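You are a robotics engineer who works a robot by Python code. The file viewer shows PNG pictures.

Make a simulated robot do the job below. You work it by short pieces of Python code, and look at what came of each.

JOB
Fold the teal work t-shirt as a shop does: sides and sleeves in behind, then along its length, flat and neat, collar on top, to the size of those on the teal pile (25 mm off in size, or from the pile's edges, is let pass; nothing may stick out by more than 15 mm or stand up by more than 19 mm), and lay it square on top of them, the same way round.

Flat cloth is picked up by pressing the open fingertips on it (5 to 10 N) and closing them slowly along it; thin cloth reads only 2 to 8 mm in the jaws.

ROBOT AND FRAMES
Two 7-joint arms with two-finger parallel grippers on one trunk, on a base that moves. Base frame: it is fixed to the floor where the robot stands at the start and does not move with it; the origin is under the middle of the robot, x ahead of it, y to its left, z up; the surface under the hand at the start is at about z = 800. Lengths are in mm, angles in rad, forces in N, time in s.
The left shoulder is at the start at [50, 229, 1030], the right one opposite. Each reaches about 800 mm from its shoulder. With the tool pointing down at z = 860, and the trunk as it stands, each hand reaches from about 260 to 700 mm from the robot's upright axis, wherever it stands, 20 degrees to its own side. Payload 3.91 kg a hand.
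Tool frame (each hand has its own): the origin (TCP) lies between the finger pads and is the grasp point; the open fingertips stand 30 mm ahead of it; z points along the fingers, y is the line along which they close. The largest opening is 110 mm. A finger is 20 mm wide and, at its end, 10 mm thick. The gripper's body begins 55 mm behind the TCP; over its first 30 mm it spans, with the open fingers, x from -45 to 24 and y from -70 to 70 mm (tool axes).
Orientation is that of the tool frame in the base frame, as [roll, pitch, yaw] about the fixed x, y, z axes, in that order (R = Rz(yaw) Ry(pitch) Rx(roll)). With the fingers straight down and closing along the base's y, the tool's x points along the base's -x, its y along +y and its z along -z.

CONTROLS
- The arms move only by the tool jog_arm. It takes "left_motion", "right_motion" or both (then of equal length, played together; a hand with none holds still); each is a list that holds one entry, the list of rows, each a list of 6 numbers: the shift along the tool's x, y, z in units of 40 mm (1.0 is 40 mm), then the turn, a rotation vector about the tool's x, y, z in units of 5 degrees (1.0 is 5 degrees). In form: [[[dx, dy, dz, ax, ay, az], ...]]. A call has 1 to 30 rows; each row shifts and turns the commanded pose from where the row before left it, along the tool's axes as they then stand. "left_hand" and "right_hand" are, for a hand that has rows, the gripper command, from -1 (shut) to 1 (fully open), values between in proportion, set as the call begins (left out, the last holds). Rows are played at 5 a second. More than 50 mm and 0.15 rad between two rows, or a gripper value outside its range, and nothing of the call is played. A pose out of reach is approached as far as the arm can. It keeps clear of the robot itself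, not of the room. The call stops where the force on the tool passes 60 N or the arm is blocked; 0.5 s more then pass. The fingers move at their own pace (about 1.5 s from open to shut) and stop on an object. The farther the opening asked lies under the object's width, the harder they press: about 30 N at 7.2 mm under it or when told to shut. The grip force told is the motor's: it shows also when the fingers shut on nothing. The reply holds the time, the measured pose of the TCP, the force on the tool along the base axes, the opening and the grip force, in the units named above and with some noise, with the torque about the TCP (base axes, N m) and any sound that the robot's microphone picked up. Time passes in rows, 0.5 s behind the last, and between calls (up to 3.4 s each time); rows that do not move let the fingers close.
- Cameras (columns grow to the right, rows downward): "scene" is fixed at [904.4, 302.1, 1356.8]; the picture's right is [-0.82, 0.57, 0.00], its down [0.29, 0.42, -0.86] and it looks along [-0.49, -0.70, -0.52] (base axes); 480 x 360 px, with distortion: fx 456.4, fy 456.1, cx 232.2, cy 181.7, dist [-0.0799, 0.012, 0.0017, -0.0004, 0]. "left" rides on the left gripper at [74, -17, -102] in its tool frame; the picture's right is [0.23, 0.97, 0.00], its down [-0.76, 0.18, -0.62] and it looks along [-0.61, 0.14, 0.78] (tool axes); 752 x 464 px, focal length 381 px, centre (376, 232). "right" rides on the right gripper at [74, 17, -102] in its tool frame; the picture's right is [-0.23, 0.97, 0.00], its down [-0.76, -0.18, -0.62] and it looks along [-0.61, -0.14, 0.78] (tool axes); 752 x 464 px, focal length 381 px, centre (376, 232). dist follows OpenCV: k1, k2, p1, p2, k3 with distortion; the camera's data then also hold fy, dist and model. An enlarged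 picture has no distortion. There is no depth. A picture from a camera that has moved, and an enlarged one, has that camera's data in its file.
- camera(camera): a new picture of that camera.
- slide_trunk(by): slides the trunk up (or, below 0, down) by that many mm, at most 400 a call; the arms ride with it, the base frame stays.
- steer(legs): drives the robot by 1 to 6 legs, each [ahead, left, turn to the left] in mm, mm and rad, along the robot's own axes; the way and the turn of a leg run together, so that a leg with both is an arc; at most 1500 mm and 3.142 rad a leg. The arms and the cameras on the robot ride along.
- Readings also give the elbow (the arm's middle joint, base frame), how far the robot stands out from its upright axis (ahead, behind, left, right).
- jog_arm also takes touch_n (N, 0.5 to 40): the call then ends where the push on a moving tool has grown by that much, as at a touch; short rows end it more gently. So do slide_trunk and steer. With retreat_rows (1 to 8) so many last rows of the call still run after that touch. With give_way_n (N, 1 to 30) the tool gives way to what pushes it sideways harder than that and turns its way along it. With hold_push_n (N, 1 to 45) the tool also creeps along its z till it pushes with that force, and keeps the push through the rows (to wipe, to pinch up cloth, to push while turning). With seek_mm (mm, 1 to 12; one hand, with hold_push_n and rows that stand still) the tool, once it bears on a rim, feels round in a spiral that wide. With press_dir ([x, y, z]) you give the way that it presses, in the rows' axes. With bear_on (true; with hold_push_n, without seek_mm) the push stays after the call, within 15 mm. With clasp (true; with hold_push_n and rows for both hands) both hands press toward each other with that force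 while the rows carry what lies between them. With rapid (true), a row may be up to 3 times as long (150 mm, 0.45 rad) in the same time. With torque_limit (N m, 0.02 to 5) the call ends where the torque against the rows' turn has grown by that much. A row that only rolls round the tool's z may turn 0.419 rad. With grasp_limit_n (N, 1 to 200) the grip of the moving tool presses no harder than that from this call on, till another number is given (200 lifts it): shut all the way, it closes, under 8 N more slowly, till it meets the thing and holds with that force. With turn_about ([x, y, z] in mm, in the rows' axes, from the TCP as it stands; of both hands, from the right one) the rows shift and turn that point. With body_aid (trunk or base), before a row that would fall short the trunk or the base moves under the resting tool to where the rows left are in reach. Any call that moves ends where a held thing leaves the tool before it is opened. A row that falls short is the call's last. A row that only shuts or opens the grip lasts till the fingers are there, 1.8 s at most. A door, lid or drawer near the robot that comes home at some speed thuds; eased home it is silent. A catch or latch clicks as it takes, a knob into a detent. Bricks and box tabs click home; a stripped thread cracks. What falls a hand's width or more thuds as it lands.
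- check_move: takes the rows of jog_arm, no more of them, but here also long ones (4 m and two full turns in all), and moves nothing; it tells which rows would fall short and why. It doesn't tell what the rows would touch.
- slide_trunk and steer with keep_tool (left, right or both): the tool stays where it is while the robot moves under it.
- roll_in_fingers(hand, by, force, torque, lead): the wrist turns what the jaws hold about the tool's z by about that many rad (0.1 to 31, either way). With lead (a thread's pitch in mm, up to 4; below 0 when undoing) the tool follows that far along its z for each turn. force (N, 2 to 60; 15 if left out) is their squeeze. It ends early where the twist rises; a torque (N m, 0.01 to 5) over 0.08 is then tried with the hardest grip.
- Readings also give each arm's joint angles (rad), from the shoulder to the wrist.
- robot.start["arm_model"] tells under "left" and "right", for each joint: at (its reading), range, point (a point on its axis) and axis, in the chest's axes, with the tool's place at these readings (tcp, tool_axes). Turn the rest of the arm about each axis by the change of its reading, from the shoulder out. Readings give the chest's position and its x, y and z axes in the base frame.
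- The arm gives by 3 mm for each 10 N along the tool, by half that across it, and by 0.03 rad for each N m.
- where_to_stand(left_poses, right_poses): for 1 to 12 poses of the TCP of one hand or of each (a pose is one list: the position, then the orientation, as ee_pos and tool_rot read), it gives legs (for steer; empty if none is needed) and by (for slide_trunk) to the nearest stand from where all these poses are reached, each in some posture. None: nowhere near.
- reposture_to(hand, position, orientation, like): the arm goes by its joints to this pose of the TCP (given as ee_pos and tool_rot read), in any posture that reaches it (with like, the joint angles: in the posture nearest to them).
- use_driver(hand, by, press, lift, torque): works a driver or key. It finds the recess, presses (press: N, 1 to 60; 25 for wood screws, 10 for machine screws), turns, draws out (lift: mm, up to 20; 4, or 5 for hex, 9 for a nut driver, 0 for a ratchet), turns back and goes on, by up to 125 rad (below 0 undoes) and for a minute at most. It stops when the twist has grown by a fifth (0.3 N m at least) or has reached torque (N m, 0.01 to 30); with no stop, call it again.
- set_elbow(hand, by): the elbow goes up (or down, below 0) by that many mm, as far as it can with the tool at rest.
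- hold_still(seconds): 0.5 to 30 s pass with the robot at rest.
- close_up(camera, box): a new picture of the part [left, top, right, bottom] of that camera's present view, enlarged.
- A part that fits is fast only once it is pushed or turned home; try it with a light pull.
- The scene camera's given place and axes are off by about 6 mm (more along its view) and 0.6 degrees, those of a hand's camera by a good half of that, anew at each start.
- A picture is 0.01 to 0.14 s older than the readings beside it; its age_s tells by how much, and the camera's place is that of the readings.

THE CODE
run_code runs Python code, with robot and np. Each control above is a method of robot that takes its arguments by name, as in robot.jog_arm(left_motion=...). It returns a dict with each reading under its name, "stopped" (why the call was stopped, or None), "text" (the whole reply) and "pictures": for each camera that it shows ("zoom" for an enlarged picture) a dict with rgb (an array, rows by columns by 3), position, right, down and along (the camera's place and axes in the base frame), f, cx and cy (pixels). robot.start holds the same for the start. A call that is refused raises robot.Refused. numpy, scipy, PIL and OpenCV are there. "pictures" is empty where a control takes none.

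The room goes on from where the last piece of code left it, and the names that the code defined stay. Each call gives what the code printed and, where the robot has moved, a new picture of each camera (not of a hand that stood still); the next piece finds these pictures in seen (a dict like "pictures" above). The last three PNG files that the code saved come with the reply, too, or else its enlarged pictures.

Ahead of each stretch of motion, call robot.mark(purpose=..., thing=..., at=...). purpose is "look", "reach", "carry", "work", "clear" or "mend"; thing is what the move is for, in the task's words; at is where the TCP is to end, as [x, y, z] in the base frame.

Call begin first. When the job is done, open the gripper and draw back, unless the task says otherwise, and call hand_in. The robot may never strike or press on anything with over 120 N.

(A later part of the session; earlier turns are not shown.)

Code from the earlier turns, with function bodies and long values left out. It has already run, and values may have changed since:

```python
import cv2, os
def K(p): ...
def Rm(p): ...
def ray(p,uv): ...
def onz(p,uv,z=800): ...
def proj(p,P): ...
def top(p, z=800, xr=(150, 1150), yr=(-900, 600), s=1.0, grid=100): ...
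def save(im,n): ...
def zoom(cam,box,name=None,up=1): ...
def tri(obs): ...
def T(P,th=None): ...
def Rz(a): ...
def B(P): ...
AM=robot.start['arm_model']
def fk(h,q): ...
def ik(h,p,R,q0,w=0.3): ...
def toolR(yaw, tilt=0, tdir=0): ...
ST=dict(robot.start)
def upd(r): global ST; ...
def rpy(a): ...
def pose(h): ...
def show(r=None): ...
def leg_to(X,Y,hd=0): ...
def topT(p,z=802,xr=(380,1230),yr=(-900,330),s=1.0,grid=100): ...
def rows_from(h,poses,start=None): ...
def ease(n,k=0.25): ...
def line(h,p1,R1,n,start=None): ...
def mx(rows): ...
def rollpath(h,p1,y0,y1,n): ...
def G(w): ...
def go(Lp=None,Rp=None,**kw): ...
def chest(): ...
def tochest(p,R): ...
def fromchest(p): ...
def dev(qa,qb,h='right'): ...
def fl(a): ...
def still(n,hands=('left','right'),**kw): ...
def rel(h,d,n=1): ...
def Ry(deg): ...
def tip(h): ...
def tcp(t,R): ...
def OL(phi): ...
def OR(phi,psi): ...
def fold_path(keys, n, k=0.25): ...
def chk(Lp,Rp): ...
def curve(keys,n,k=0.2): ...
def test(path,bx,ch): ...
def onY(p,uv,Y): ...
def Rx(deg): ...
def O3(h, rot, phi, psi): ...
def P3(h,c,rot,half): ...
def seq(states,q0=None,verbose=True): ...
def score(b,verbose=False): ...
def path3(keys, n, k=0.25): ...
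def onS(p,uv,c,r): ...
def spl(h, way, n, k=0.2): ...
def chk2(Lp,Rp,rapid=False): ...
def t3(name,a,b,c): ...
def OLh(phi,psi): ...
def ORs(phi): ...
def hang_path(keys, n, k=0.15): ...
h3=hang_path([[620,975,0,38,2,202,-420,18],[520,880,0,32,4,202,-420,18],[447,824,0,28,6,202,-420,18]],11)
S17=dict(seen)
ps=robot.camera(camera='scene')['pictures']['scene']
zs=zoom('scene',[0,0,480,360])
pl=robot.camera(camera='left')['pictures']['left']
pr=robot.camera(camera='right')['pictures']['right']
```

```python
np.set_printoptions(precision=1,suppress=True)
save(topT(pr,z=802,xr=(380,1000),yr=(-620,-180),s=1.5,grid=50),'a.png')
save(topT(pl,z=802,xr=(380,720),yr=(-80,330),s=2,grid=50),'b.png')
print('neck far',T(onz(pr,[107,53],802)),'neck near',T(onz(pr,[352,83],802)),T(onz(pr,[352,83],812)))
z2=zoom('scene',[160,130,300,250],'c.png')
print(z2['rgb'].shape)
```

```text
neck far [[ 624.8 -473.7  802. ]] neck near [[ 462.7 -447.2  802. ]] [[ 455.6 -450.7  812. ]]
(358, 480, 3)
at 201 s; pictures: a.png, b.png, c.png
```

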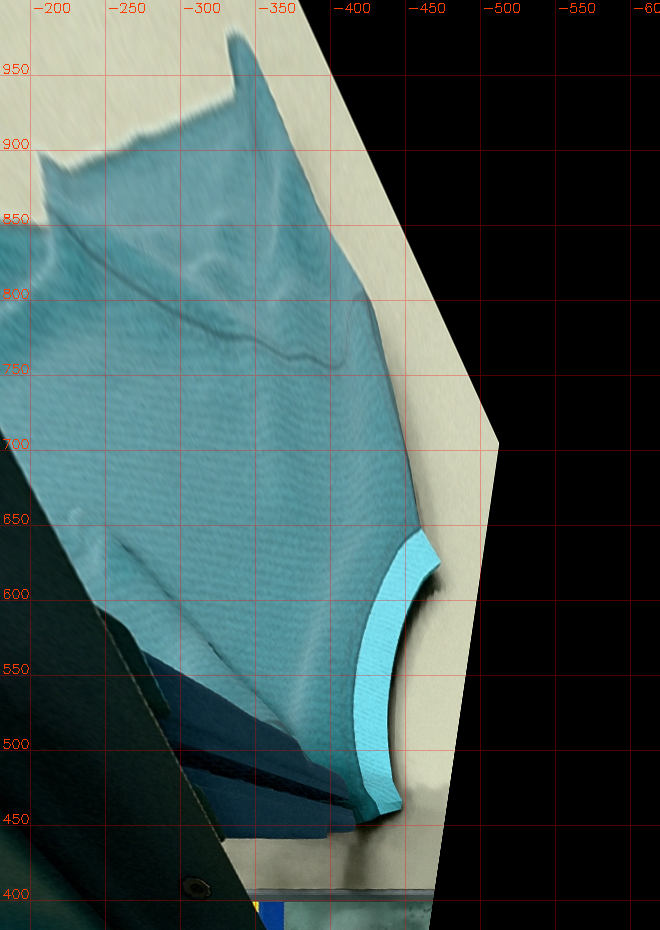

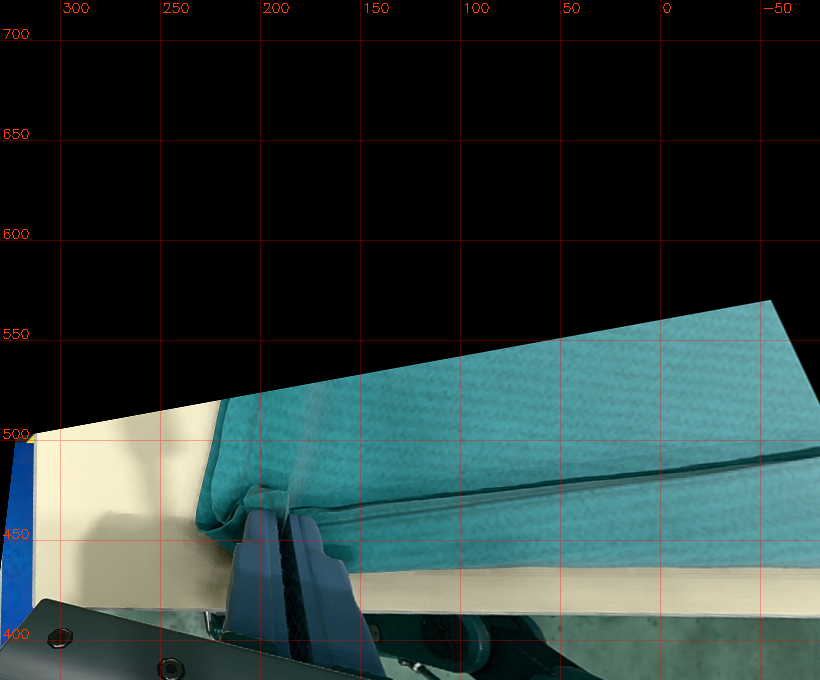

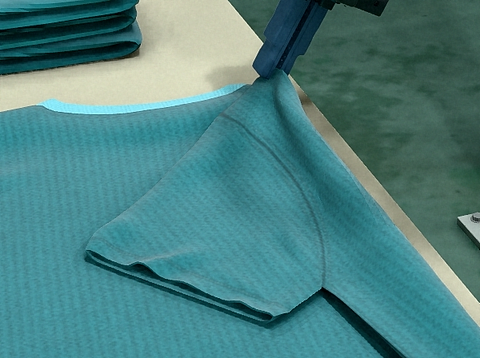

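```python
z3=zoom('scene',[20,150,180,270],'c.png',2)
z4=zoom('right',[10,30,410,330],'a.png',1.5)
print(z4['rgb'].shape,z4['f'],z4['cx'],z4['cy'])
for n,a,b in [('far neck',(164,164.2),(107,53)),('near neck',(231,158.8),(352,83)),('far shoulder',(111,177.6),(42,128)),('N sleeve tip',(178,213),(165,292))]:
    x,e=tri([(ps,a),(pr,b)]);print(n,T(x),e)
print({k:(np.array(v['range']).round(2).tolist()) for k,v in AM.items()})
```

```text
(464, 752, 3) 589.9 581.5 312.4
far neck [ 617.  -474.7  806.8] [0.8, 0.8]
near neck [ 453.5 -447.8  808.4] [4.5, 4.5]
far shoulder [ 751.6 -434.3  816.9] [1.5, 1.5]
N sleeve tip [ 654.  -281.4  824.9] [34.3, 34.3]
{'left': [[-1.15, 2.97], [-0.4, 2.57], [-2.57, 2.57], [0.03, 2.51], [-2.86, 2.86], [-2.01, 2.01], [-3.0, 3.0]], 'right': [[-1.15, 2.97], [-0.4, 2.57], [-2.57, 2.57], [0.03, 2.51], [-2.86, 2.86], [-2.01, 2.01], [-3.0, 3.0]]}
at 201 s; pictures: c.png, a.png
```

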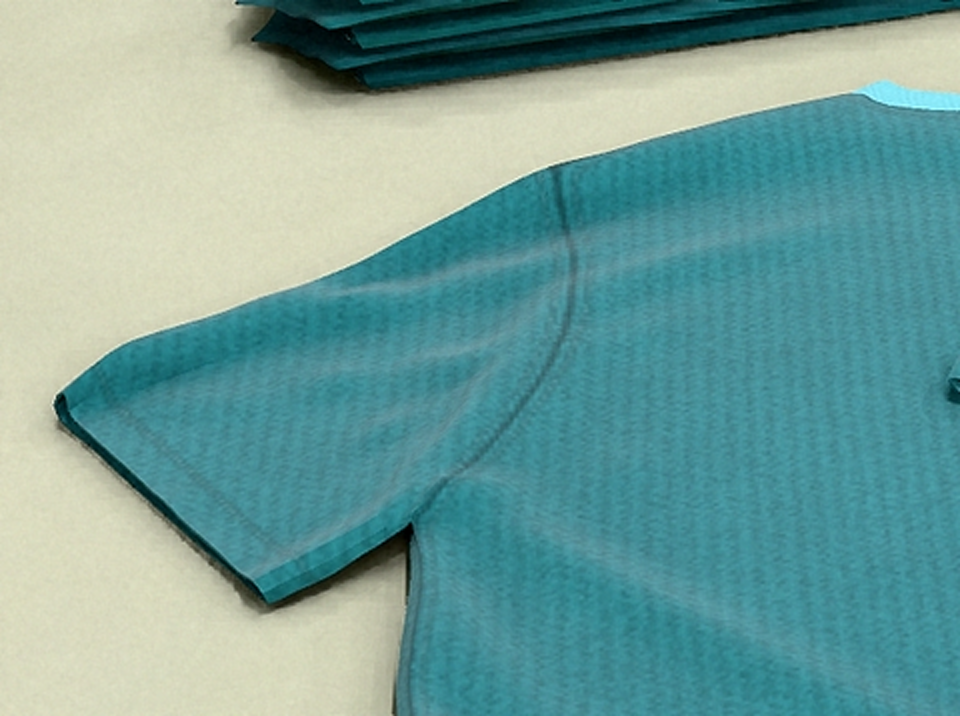

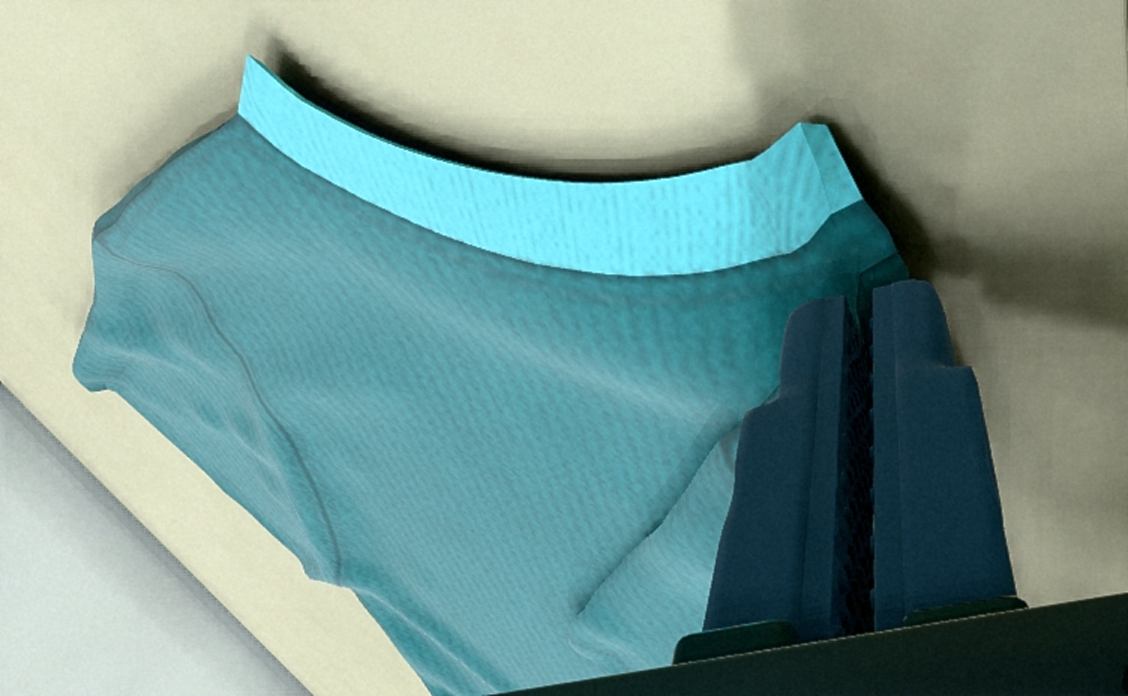

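```python
z5=zoom('left',[240,0,520,220],'a.png',1.5)
z6=zoom('scene',[70,200,410,360],'c.png',2.4)
print(T(np.array(pl['position'])))
```

```text
[463.3 260.7 965.4]
at 201 s; pictures: a.png, c.png
```

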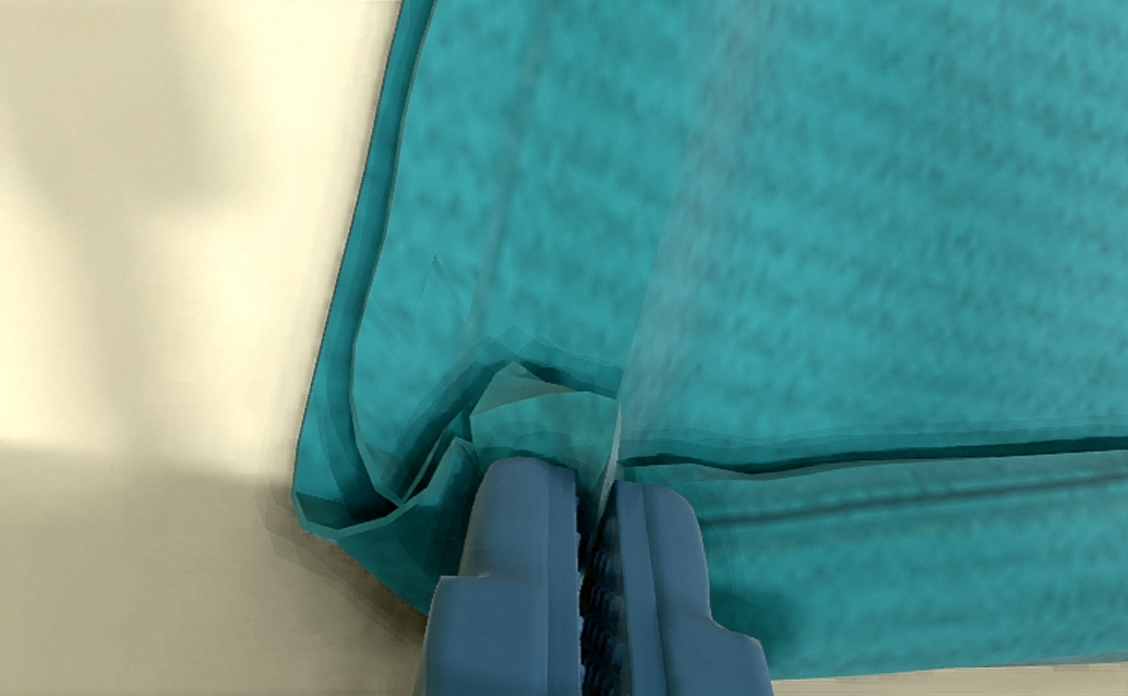

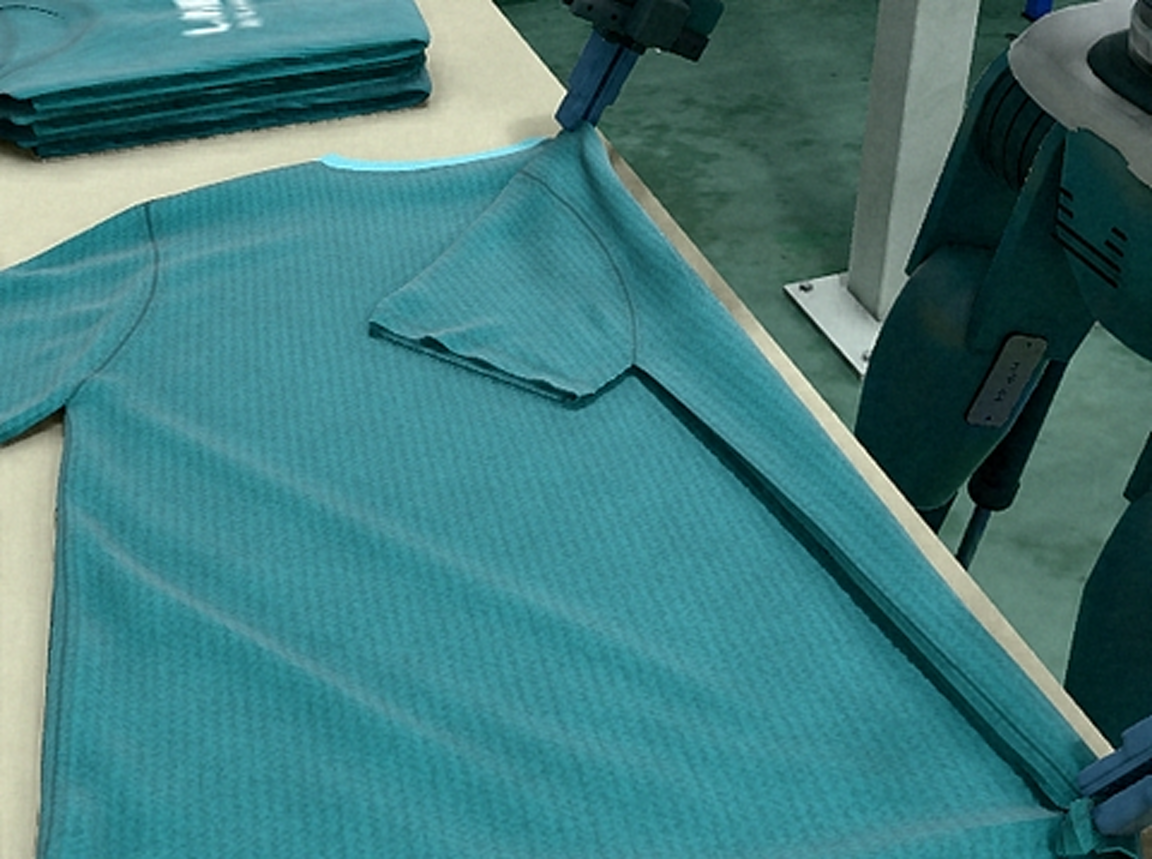

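```python
np.set_printoptions(precision=2,suppress=True)
save(topT(z6,z=806,xr=(380,760),yr=(-480,-60),s=2,grid=50),'a.png')
Rp=line('right',*tcp([427,-424,808],ORs(26)),4)
chk2(None,Rp)
Rp2=spl('right',[([440,-428,850],ORs(22)),([540,-340,880],toolR(-62,8,0)),([612,-270,835],toolR(-46))],14)
chk2(None,Rp2)
for R_,p_ in [(toolR(-46),[614,-270,800]),(toolR(-60,15,-30),[640,-315,815])]:
    p,R=tcp(p_,R_);print(ik('right',p-[185.7,-113.8,1249.5],R,np.array(ST['right_joint angles']),1.0))
```

```text
[(7.6, 0.011)] every row is in reach
[(28.9, 0.086)] every row is in reach
(array([ 0.32,  0.21, -0.46,  1.63, -2.81,  1.82,  1.28]), np.float64(0.0126192453202589))
(array([ 0.35,  0.43, -0.63,  1.75, -2.83,  1.67,  1.67]), np.float64(0.013389254941298338))
at 201 s; pictures: scene, a.png
```

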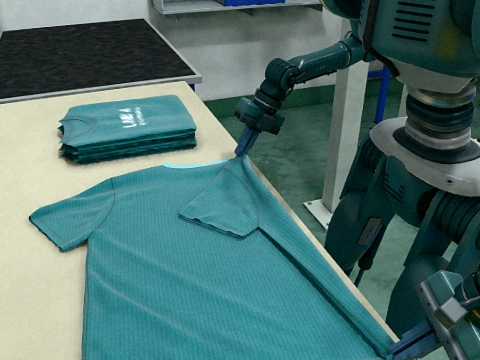

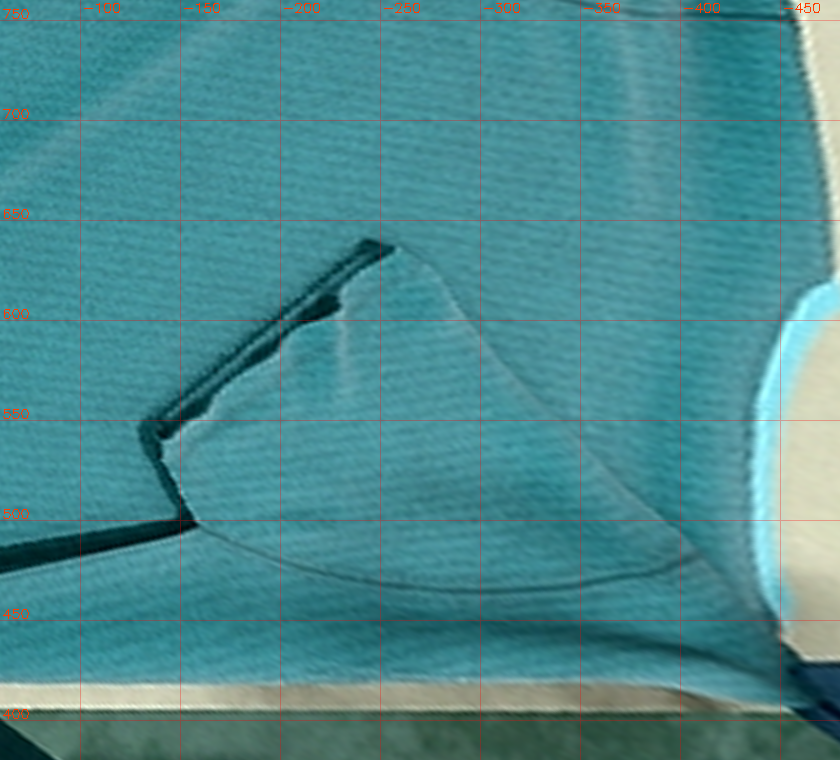

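```python
robot.mark(purpose='work',thing='near shoulder of the teal t-shirt',at=fl(B([414,-424,835])))
go(None,Rp)
robot.mark(purpose='clear',thing='near shoulder of the teal t-shirt',at=fl(B([425,-428,878])))
still(2,hands=('right',),right_hand=G(28))
robot.mark(purpose='reach',thing='near sleeve of the teal t-shirt',at=fl(B([612,-272,868])))
Rp2=spl('right',[([428,-430,850],ORs(22)),([535,-345,880],toolR(-62,8,0)),([612,-272,838],toolR(-46))],14)
if chk2(None,Rp2): go(None,Rp2,right_hand=G(36))
```

```text
t 202.7 stopped None base [ 185.67 -113.77] 0.2 chest z 1249.8 out [300.0, 300.0, 490.0, 450.0]
left [440.44 212.58 849.5 ] x [ 0.88 -0.    0.47] z [ 0.44 -0.31 -0.84] F [ 0.81 -0.72  0.7 ] M [ 0.01  0.02 -0.05] w 3.2 gf 29.8 q [-0.86  0.67  0.3   2.21 -2.19  0.88 -0.02]
right [ 414.69 -422.51  835.3 ] x [-0.01 -1.   -0.  ] z [ 0.44 -0.   -0.9 ] F [2.02 1.35 2.3 ] M [ 0.05 -0.1   0.  ] w 3.1 gf 29.7 q [-0.87  0.51  0.12  2.34 -2.86  1.01  1.9 ]
t 203.7 stopped None base [ 185.67 -113.77] 0.2 chest z 1249.8 out [300.0, 300.0, 490.0, 450.0]
left [440.22 212.63 849.6 ] x [ 0.88 -0.    0.47] z [ 0.44 -0.31 -0.84] F [ 0.83 -0.4   0.7 ] M [ 0.03  0.03 -0.05] w 3.2 gf 30.1 q [-0.86  0.67  0.3   2.21 -2.19  0.88 -0.02]
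right [ 414.02 -423.1   834.7 ] x [-0.01 -1.   -0.  ] z [ 0.44  0.   -0.9 ] F [-0.12  0.07  0.6 ] M [-0.03  0.03 -0.01] w 28.1 gf 0.1 q [-0.87  0.51  0.12  2.34 -2.86  1.02  1.9 ]
[(30.2, 0.088)] every row is in reach
t 207.0 stopped None base [ 185.67 -113.77] 0.2 chest z 1249.5 out [490.0, 300.0, 490.0, 450.0]
left [440.24 212.53 849.7 ] x [ 0.88 -0.    0.47] z [ 0.44 -0.31 -0.84] F [ 0.71 -0.33  0.8 ] M [ 0.04  0.01 -0.05] w 3.2 gf 29.6 q [-0.86  0.67  0.3   2.21 -2.19  0.88 -0.02]
right [ 611.68 -271.48  867.7 ] x [ 0.7  -0.72  0.  ] z [ 0.   -0.01 -1.  ] F [-0.46 -0.22  0.8 ] M [ 0.01 -0.06 -0.01] w 36.0 gf 0.1 q [ 0.59  0.53 -0.87  1.73 -2.37  1.72  1.64]
at 207 s; pictures: scene, right
```

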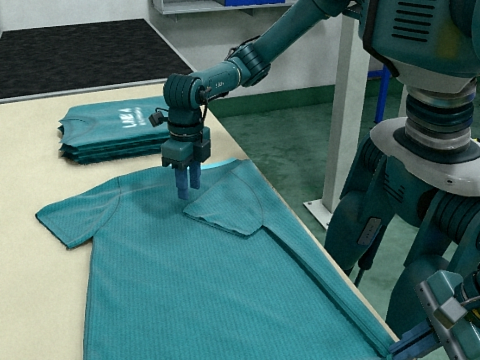

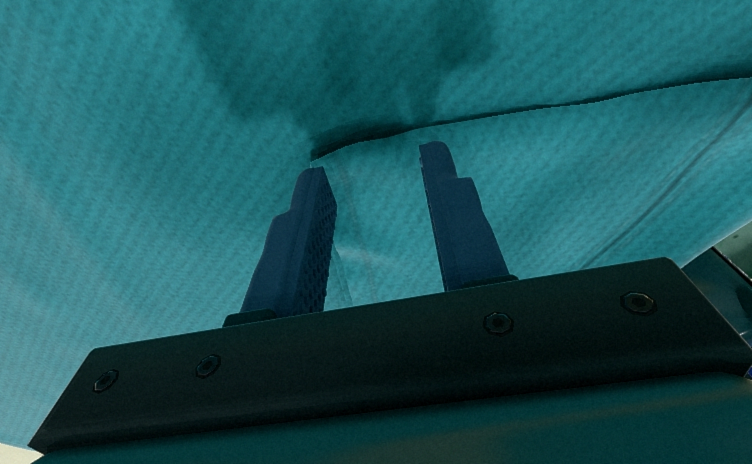

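```python
ps=seen['scene'];pr=seen['right']
z1=zoom('scene',[20,130,300,290],'c.png',2.2)
save(topT(pr,z=808,xr=(420,760),yr=(-480,-140),s=2,grid=50),'a.png')
save(topT(z1,z=806,xr=(380,980),yr=(-540,-60),s=1.5,grid=50),'b.png')
x,e=tri([(ps,(183,212)),(pr,(311,161))]);print(T(x),e)
```

```text
[ 630.31 -248.77  812.49] [2.6, 2.6]
at 207 s; pictures: c.png, a.png, b.png
```

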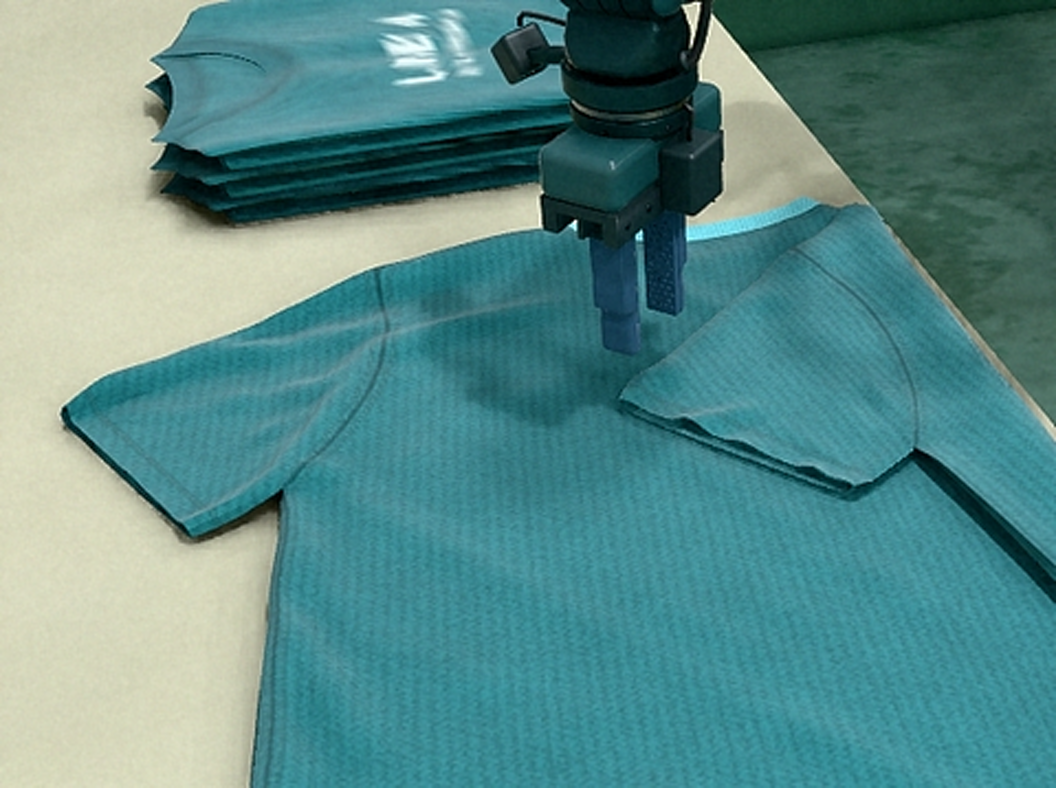

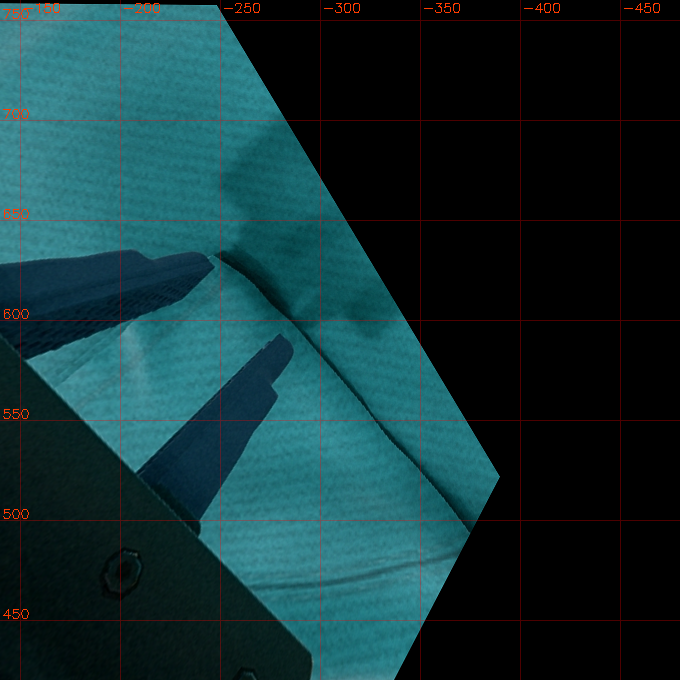

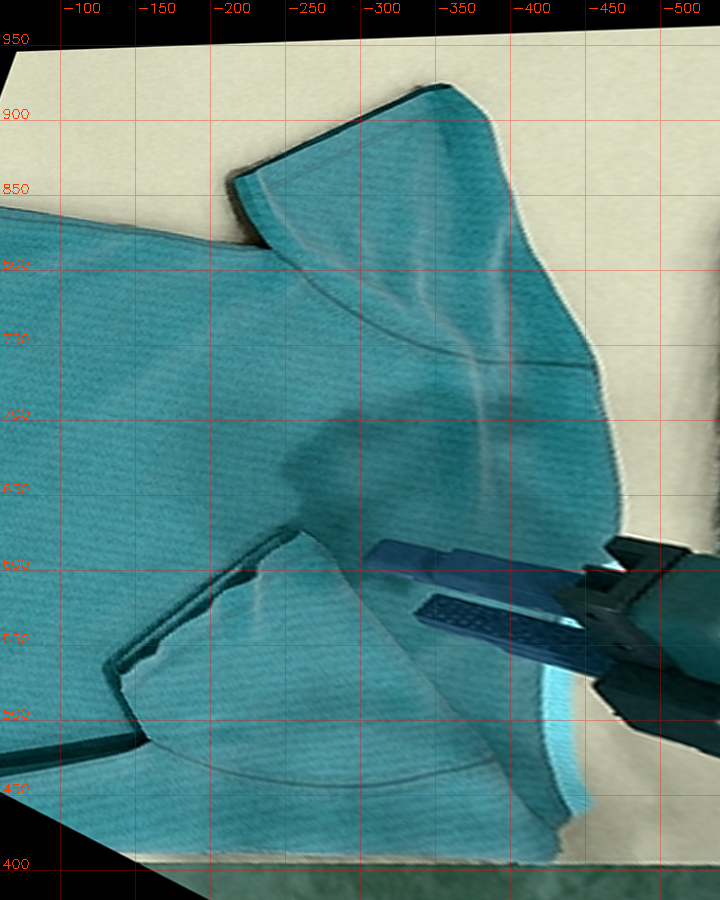

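```python
robot.mark(purpose='reach',thing='near sleeve of the teal t-shirt',at=fl(B([595,-270,831])))
Rp=spl('right',[([597,-270,820],toolR(-50)),([595,-270,805],toolR(-50))],5)
go(None,Rp)
still(4,hands=('right',),hold_push_n=6.5)
```

```text
t 208.4 stopped None base [ 185.67 -113.77] 0.2 chest z 1249.5 out [470.0, 300.0, 490.0, 450.0]
left [440.31 212.66 849.6 ] x [ 0.88 -0.    0.47] z [ 0.44 -0.31 -0.84] F [ 0.76 -0.53  1.  ] M [ 0.06  0.04 -0.04] w 3.2 gf 29.7 q [-0.86  0.67  0.3   2.21 -2.19  0.88 -0.02]
right [ 595.16 -270.72  834.6 ] x [ 0.64 -0.77  0.  ] z [ 0.  0. -1.] F [-0.36 -0.2   1.4 ] M [-0.   -0.02 -0.01] w 36.0 gf 0.2 q [ 0.51  0.53 -0.89  1.72 -2.42  1.65  1.7 ]
t 209.6 stopped None base [ 185.67 -113.77] 0.2 chest z 1249.6 out [470.0, 300.0, 490.0, 450.0]
left [440.12 212.61 849.6 ] x [ 0.88 -0.    0.47] z [ 0.44 -0.31 -0.84] F [ 0.56 -0.58  0.8 ] M [ 0.07 -0.   -0.04] w 3.2 gf 29.3 q [-0.86  0.67  0.3   2.21 -2.19  0.88 -0.02]
right [ 595.23 -270.6   832.  ] x [ 0.64 -0.77 -0.  ] z [ 0.  0. -1.] F [-1.31 -0.13  5.4 ] M [-0.04  0.02 -0.01] w 36.0 gf 0.1 q [ 0.51  0.53 -0.89  1.71 -2.42  1.64  1.7 ]
at 210 s; pictures: scene, right
```

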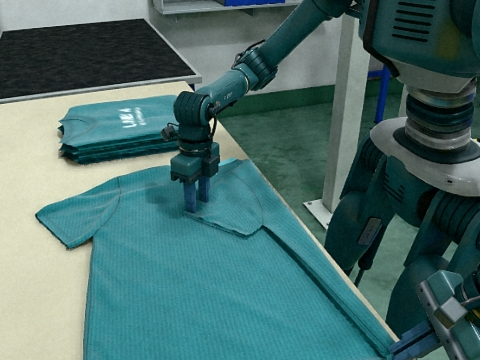

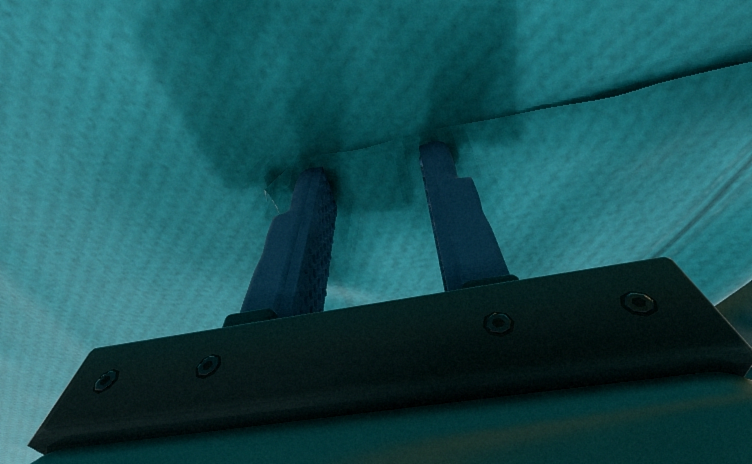

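```python
robot.mark(purpose='reach',thing='near sleeve of the teal t-shirt',at=fl(B([595,-270,831])))
still(6,hands=('right',),hold_push_n=6.5,right_hand=-1)
RL1=Ry(-18)@toolR(-6,18,-96);RL2=Ry(-10)@toolR(-12,15,-102)
Lp=spl('left',[([462,202,848],Ry(-26)@toolR(-1,18,-91)),([510,194,868],RL1),([565,185,848],RL2),([590,181,825],RL2)],12)
Rp=spl('right',[([592,-274,826],toolR(-50)),([594,-292,846],toolR(-55)),([603,-312,838],toolR(-60)),([608,-320,822],toolR(-62))],12)
chk2(Lp,Rp)
```

```text
t 211.8 stopped None base [ 185.67 -113.77] 0.2 chest z 1249.3 out [470.0, 300.0, 490.0, 450.0]
left [440.02 212.58 849.7 ] x [ 0.88 -0.    0.47] z [ 0.44 -0.31 -0.84] F [ 0.58 -0.26  0.6 ] M [ 0.03 -0.01 -0.04] w 3.2 gf 29.7 q [-0.86  0.67  0.3   2.21 -2.19  0.88 -0.02]
right [ 595.4  -270.45  832.1 ] x [ 0.64 -0.77 -0.  ] z [-0.  0. -1.] F [-0.79 -1.34  6.3 ] M [-0.06 -0.06 -0.03] w 4.2 gf 18.2 q [ 0.51  0.53 -0.89  1.71 -2.42  1.64  1.7 ]
[(18.2, 0.048), (10.0, 0.03)] every row is in reach
at 212 s; pictures: scene, right
```

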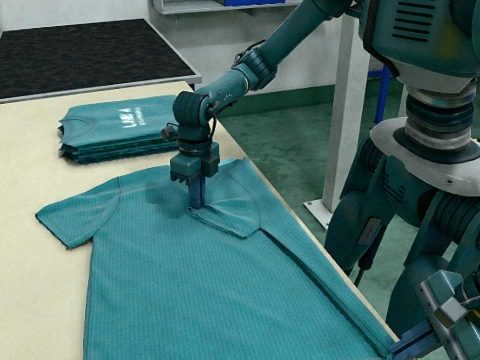

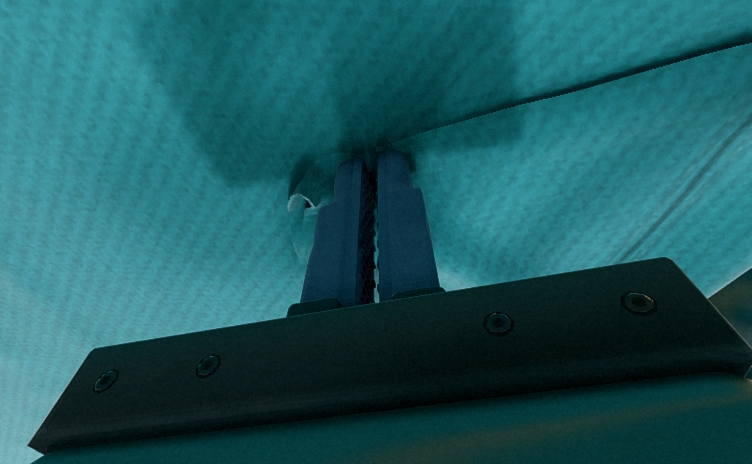

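```python
robot.mark(purpose='work',thing='near side and sleeve of the teal t-shirt',at=fl(B([608,-320,852])))
go(Lp,Rp)
```

```text
t 214.6 stopped None base [ 185.58 -113.8 ] 0.2 chest z 1249.4 out [490.0, 300.0, 520.0, 470.0]
left [586.78 188.7  853.1 ] x [ 0.96 -0.21  0.17] z [ 0.11 -0.26 -0.96] F [0.07 0.12 0.8 ] M [ 0.05  0.03 -0.01] w 3.2 gf 29.9 q [ 0.12  0.8  -0.32  1.8  -2.14  1.42  0.14]
right [ 607.21 -319.35  849.7 ] x [ 0.47 -0.88  0.  ] z [ 0.  0. -1.] F [-0.77 -0.2   0.9 ] M [ 0.02 -0.1   0.01] w 4.2 gf 17.7 q [ 0.49  0.62 -0.78  1.73 -2.37  1.66  1.8 ]
at 215 s; pictures: scene, right, left
```

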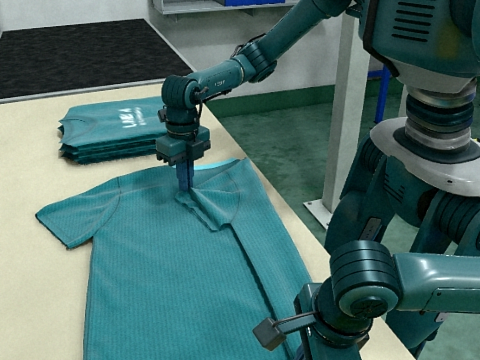

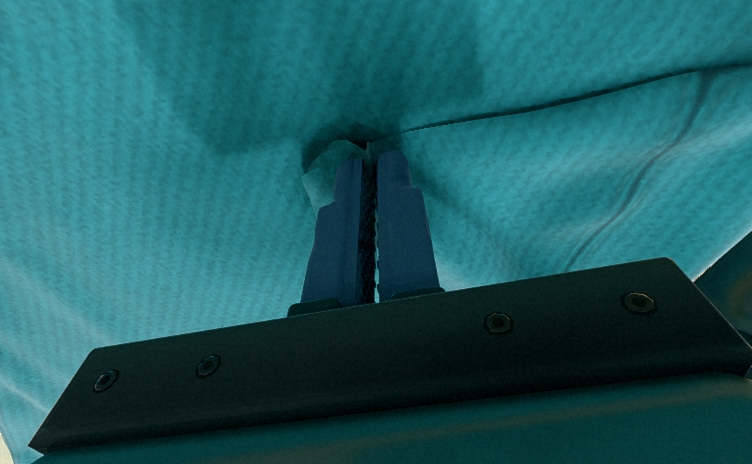

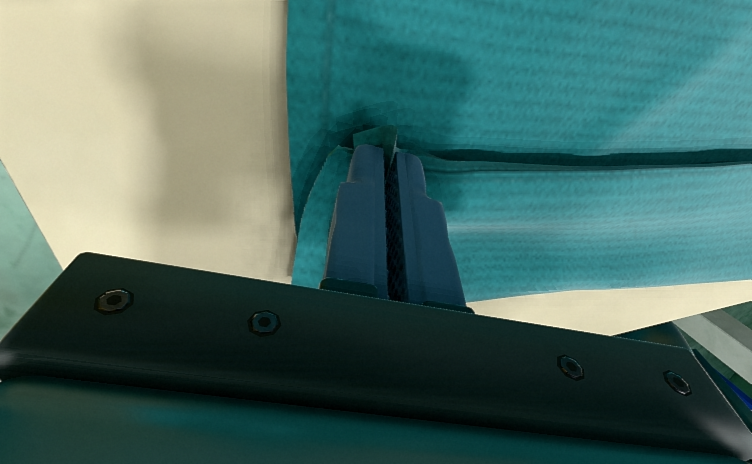

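```python
ps=seen['scene'];pr=seen['right'];pl=seen['left']
z1=zoom('scene',[20,130,420,360],'c.png',2.4)
save(topT(z1,z=804,xr=(380,980),yr=(-540,260),s=1.5,grid=50),'b.png')
save(topT(pl,z=804,xr=(400,900),yr=(-150,330),s=1.5,grid=50),'a.png')
```

```text
at 215 s; pictures: c.png, b.png, a.png
```

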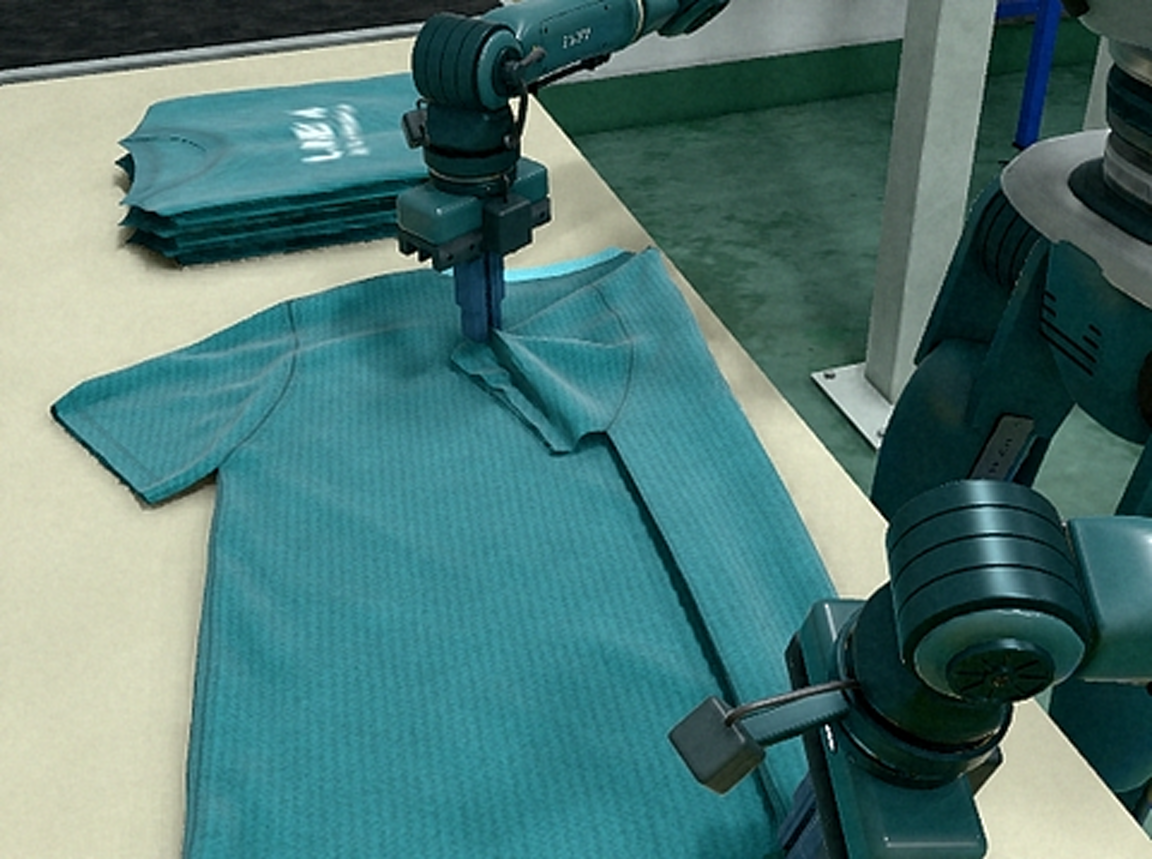

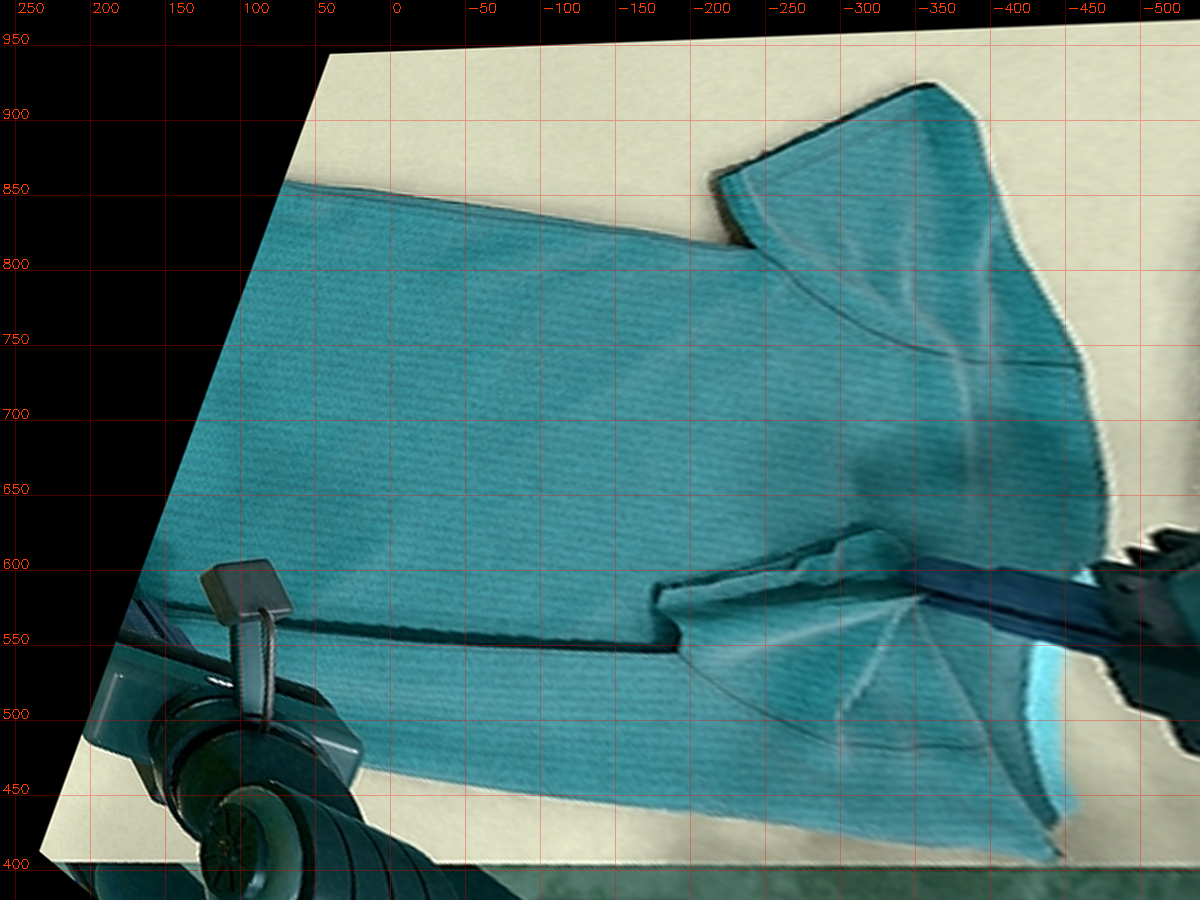

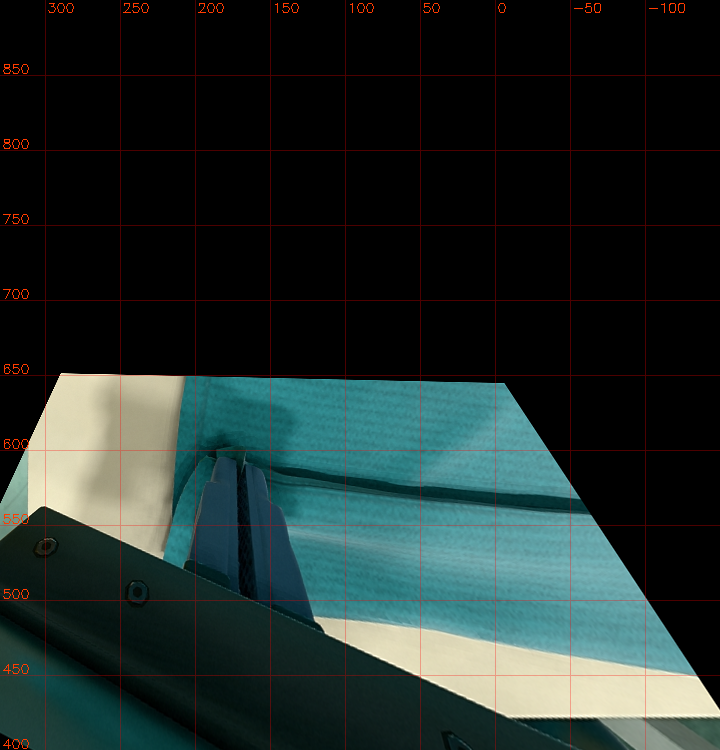

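```python
print({k:ST[k] for k in ST if 'chest' in k or 'elbow' in k})
print(AM['left']['point'])
qn={'left':np.array([1.0,0.6,-1.0,1.2,-1.8,1.2,0.]),'right':np.array([1.0,0.6,-1.0,1.2,-1.8,1.2,0.])}
def ikb(h,tp,R,base,q0):
    bx,by,hd,ch=base
    p,R=tcp(tp,R);A=Rz(-np.radians(hd));q=np.array(q0)
    for _ in range(2): q,e=ik(h,A@(p-[bx,by,ch]),A@R,q,1.0)
    return q,round(e,1),(A.T@fk(h,q)[2]+[bx,by,ch]).round()
for ch in (1250,1180,1120):
  for tl in (25,35,45):
    print(ch,tl,'L',*ikb('left',[863,162,798],toolR(-8,tl,-8),(185.6,-113.8,0,ch),qn['left']))
    print(ch,tl,'R',*ikb('right',[903,-358,797],toolR(24,tl,24),(185.6,-113.8,0,ch),qn['right']))
```

```text
{'left_elbow': [357.0, 254.1, 1034.1], 'right_elbow': [233.0, -585.9, 1026.1], 'chest position': [152.3, -155.4, 1249.4], 'chest axes': [[0.9683, -0.25, 0.0], [0.25, 0.9683, 0.0], [0.0, 0.0, 1.0]]}
[[50.0, 164.6, 0.0], [50.0, 229.0, 0.0], [137.2, 246.9, 27.0], [343.0, 269.4, 95.1], [393.2, 192.4, 129.2], [462.5, 11.2, 192.2], [462.7, 11.1, 137.2]]
1250 25 L [ 1.01  0.37 -1.13  0.6  -2.07  0.82  0.06] 0.0 [ 490.  210. 1099.]
1250 25 R [ 1.12  0.14 -1.07  0.13 -1.81  0.74 -0.58] 21.9 [ 518. -367. 1123.]
1250 35 L [ 0.88  0.47 -1.07  0.83 -2.25  0.67  0.22] 0.0 [ 461.  241. 1077.]
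1250 35 R [ 1.07  0.16 -0.93  0.13 -1.73  0.63 -0.77] 7.1 [ 512. -375. 1112.]
1250 45 L [ 0.73  0.5  -0.91  0.93 -2.47  0.51  0.29] 0.0 [ 432.  250. 1050.]
1250 45 R [ 0.95  0.24 -0.82  0.31 -1.65  0.51 -0.89] 0.0 [ 491. -403. 1084.]
1180 25 L [ 1.05  0.5  -1.1   0.88 -2.13  1.    0.2 ] 0.0 [ 484.  248. 1048.]
1180 25 R [ 1.23  0.14 -1.04  0.13 -1.85  0.91 -0.56] 1.4 [ 531. -370. 1087.]
1180 35 L [ 0.93  0.58 -1.03  1.07 -2.28  0.85  0.31] 0.0 [ 456.  272. 1027.]
1180 35 R [ 1.06  0.38 -1.03  0.64 -1.91  0.79 -0.34] 0.0 [ 497. -443. 1045.]
1180 45 L [ 0.77  0.61 -0.89  1.18 -2.47  0.7   0.38] 0.0 [ 428.  280. 1000.]
1180 45 R [ 0.95  0.47 -0.98  0.8  -1.9   0.61 -0.35] 0.0 [ 472. -468. 1023.]
1120 25 L [ 1.12  0.56 -1.08  1.02 -2.12  1.14  0.25] 0.0 [ 484.  265. 1009.]
1120 25 R [ 1.24  0.33 -1.08  0.55 -1.93  1.07 -0.29] 0.0 [ 521. -427. 1030.]
1120 35 L [ 0.99  0.64 -1.01  1.2  -2.25  0.99  0.35] 0.0 [458. 288. 988.]
1120 35 R [ 1.11  0.48 -1.04  0.83 -1.96  0.91 -0.2 ] 0.0 [ 494. -469. 1004.]
1120 45 L [ 0.84  0.68 -0.9   1.32 -2.43  0.84  0.42] 0.0 [431. 298. 962.]
1120 45 R [ 1.    0.56 -0.98  0.98 -1.98  0.73 -0.18] 0.0 [ 470. -492.  982.]
at 215 s; pictures: none, as the robot has not moved
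```

```python
z2=zoom('scene',[290,90,480,340],'a.png',1.6)
for n,uv,Y in [('skirt',(370,132),-170),('R thigh top',(352,160),-214),('R thigh',(337,200),-214),('R knee',(325,245),-214),('L thigh',(412,235),-14),('L knee',(388,310),-14)]:
    print(n,onY(ps,uv,Y))
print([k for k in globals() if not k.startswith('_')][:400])
```

```text
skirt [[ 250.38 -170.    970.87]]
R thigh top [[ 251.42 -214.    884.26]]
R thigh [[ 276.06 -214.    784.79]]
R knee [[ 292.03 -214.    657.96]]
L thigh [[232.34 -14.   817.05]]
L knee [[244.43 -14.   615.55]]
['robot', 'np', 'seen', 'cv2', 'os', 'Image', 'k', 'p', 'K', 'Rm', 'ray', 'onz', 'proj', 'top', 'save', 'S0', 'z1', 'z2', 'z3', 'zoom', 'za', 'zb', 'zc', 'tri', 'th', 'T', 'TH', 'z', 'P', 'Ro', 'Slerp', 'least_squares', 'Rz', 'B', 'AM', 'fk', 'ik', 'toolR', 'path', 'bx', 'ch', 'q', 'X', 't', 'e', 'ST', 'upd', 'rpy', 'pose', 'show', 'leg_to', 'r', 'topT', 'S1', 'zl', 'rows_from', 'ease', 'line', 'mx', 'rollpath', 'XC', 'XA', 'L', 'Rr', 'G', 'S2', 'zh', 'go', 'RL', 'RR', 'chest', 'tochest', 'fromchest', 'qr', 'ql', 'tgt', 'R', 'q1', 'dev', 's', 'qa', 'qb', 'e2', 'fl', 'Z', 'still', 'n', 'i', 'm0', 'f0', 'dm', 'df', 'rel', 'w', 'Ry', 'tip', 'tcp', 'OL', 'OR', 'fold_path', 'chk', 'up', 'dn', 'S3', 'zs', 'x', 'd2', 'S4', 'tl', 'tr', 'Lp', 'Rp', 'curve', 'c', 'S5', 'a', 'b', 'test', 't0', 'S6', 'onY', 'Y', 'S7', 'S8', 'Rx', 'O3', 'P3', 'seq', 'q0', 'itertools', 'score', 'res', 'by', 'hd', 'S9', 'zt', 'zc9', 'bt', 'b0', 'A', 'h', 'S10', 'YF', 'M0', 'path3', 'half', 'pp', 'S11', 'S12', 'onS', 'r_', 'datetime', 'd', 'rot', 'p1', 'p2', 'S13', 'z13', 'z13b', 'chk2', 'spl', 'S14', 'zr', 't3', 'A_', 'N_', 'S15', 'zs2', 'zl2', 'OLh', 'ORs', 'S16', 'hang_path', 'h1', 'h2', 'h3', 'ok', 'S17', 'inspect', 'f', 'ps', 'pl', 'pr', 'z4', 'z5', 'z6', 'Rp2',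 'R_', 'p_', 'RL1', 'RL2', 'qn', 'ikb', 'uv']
at 215 s; pictures: a.png
```

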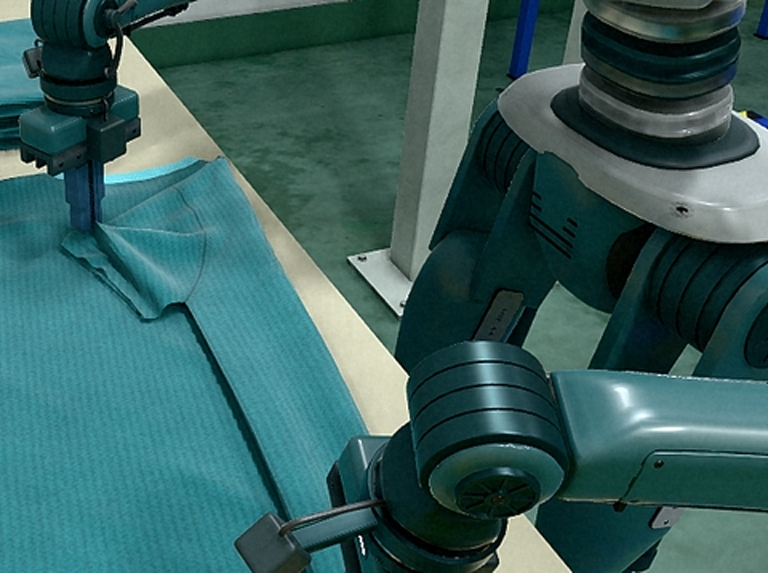

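```python
robot.mark(purpose='work',thing='near side and sleeve of the teal t-shirt',at=fl(B([603,-320,837])))
go(line('left',*tcp([594,181,809],RL2),3),line('right',*tcp([603,-320,807],toolR(-62)),3))
robot.mark(purpose='clear',thing='near side and sleeve of the teal t-shirt',at=fl(B([610,-322,880])))
still(2,left_hand=G(28),right_hand=G(30))
robot.mark(purpose='reach',thing='far hem corner and far sleeve of the teal t-shirt',at=fl(B([870,-368,930])))
RLf=toolR(-8,28,-8);RRf=toolR(22,35,22)
Lp=spl('left',[([596,188,850],RL2),([720,180,905],toolR(-10,20,-30)),([850,166,915],RLf)],18)
Rp=spl('right',[([605,-321,850],toolR(-60)),([730,-340,905],toolR(-22,16,10)),([872,-366,915],RRf)],18)
if chk2(Lp,Rp): go(Lp,Rp)
```

```text
t 215.5 stopped None base [ 185.58 -113.8 ] 0.2 chest z 1249.4 out [490.0, 300.0, 510.0, 470.0]
left [590.25 188.47 839.3 ] x [ 0.96 -0.21  0.17] z [ 0.11 -0.25 -0.96] F [ 0.   -0.41  3.3 ] M [0.01 0.05 0.  ] w 3.2 gf 30.2 q [ 0.13  0.78 -0.34  1.76 -2.16  1.4   0.12]
right [ 602.98 -320.97  837.4 ] x [ 0.47 -0.88  0.  ] z [ 0.  0. -1.] F [-0.41 -0.    1.2 ] M [-0.01 -0.07  0.01] w 4.2 gf 18.3 q [ 0.47  0.62 -0.79  1.72 -2.39  1.63  1.8 ]
t 216.5 stopped None base [ 185.67 -113.77] 0.2 chest z 1249.3 out [490.0, 300.0, 510.0, 470.0]
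left [590.13 188.13 838.9 ] x [ 0.96 -0.2   0.17] z [ 0.12 -0.25 -0.96] F [ 0.05 -0.61  2.6 ] M [ 0.03  0.07 -0.01] w 27.9 gf 0.0 q [ 0.13  0.78 -0.34  1.76 -2.17  1.39  0.13]
right [ 602.91 -321.09  837.4 ] x [ 0.47 -0.88  0.  ] z [ 0. -0. -1.] F [-0.22  0.05  1.1 ] M [-0.03 -0.03  0.  ] w 30.3 gf 0.1 q [ 0.47  0.62 -0.79  1.72 -2.39  1.63  1.8 ]
[(23.6, 0.031), (23.8, 0.111)] every row is in reach
t 220.6 stopped None base [ 185.67 -113.77] 0.2 chest z 1249.5 out [700.0, 300.0, 420.0, 450.0]
left [835.9 167.  941.5] x [ 0.87 -0.12  0.47] z [ 0.47 -0.07 -0.88] F [0.09 0.44 0.6 ] M [ 0.03  0.03 -0.03] w 28.2 gf 0.2 q [ 0.83  0.45 -0.55  1.15 -2.5   1.27  0.12]
right [ 857.18 -371.73  938.6 ] x [0.76 0.31 0.57] z [ 0.53  0.21 -0.82] F [-0.46 -0.22  1.4 ] M [-0.05  0.09 -0.01] w 30.3 gf 0.0 q [ 0.96  0.56 -0.89  1.06 -2.13  0.97 -0.07]
at 221 s; pictures: scene, right, left
```

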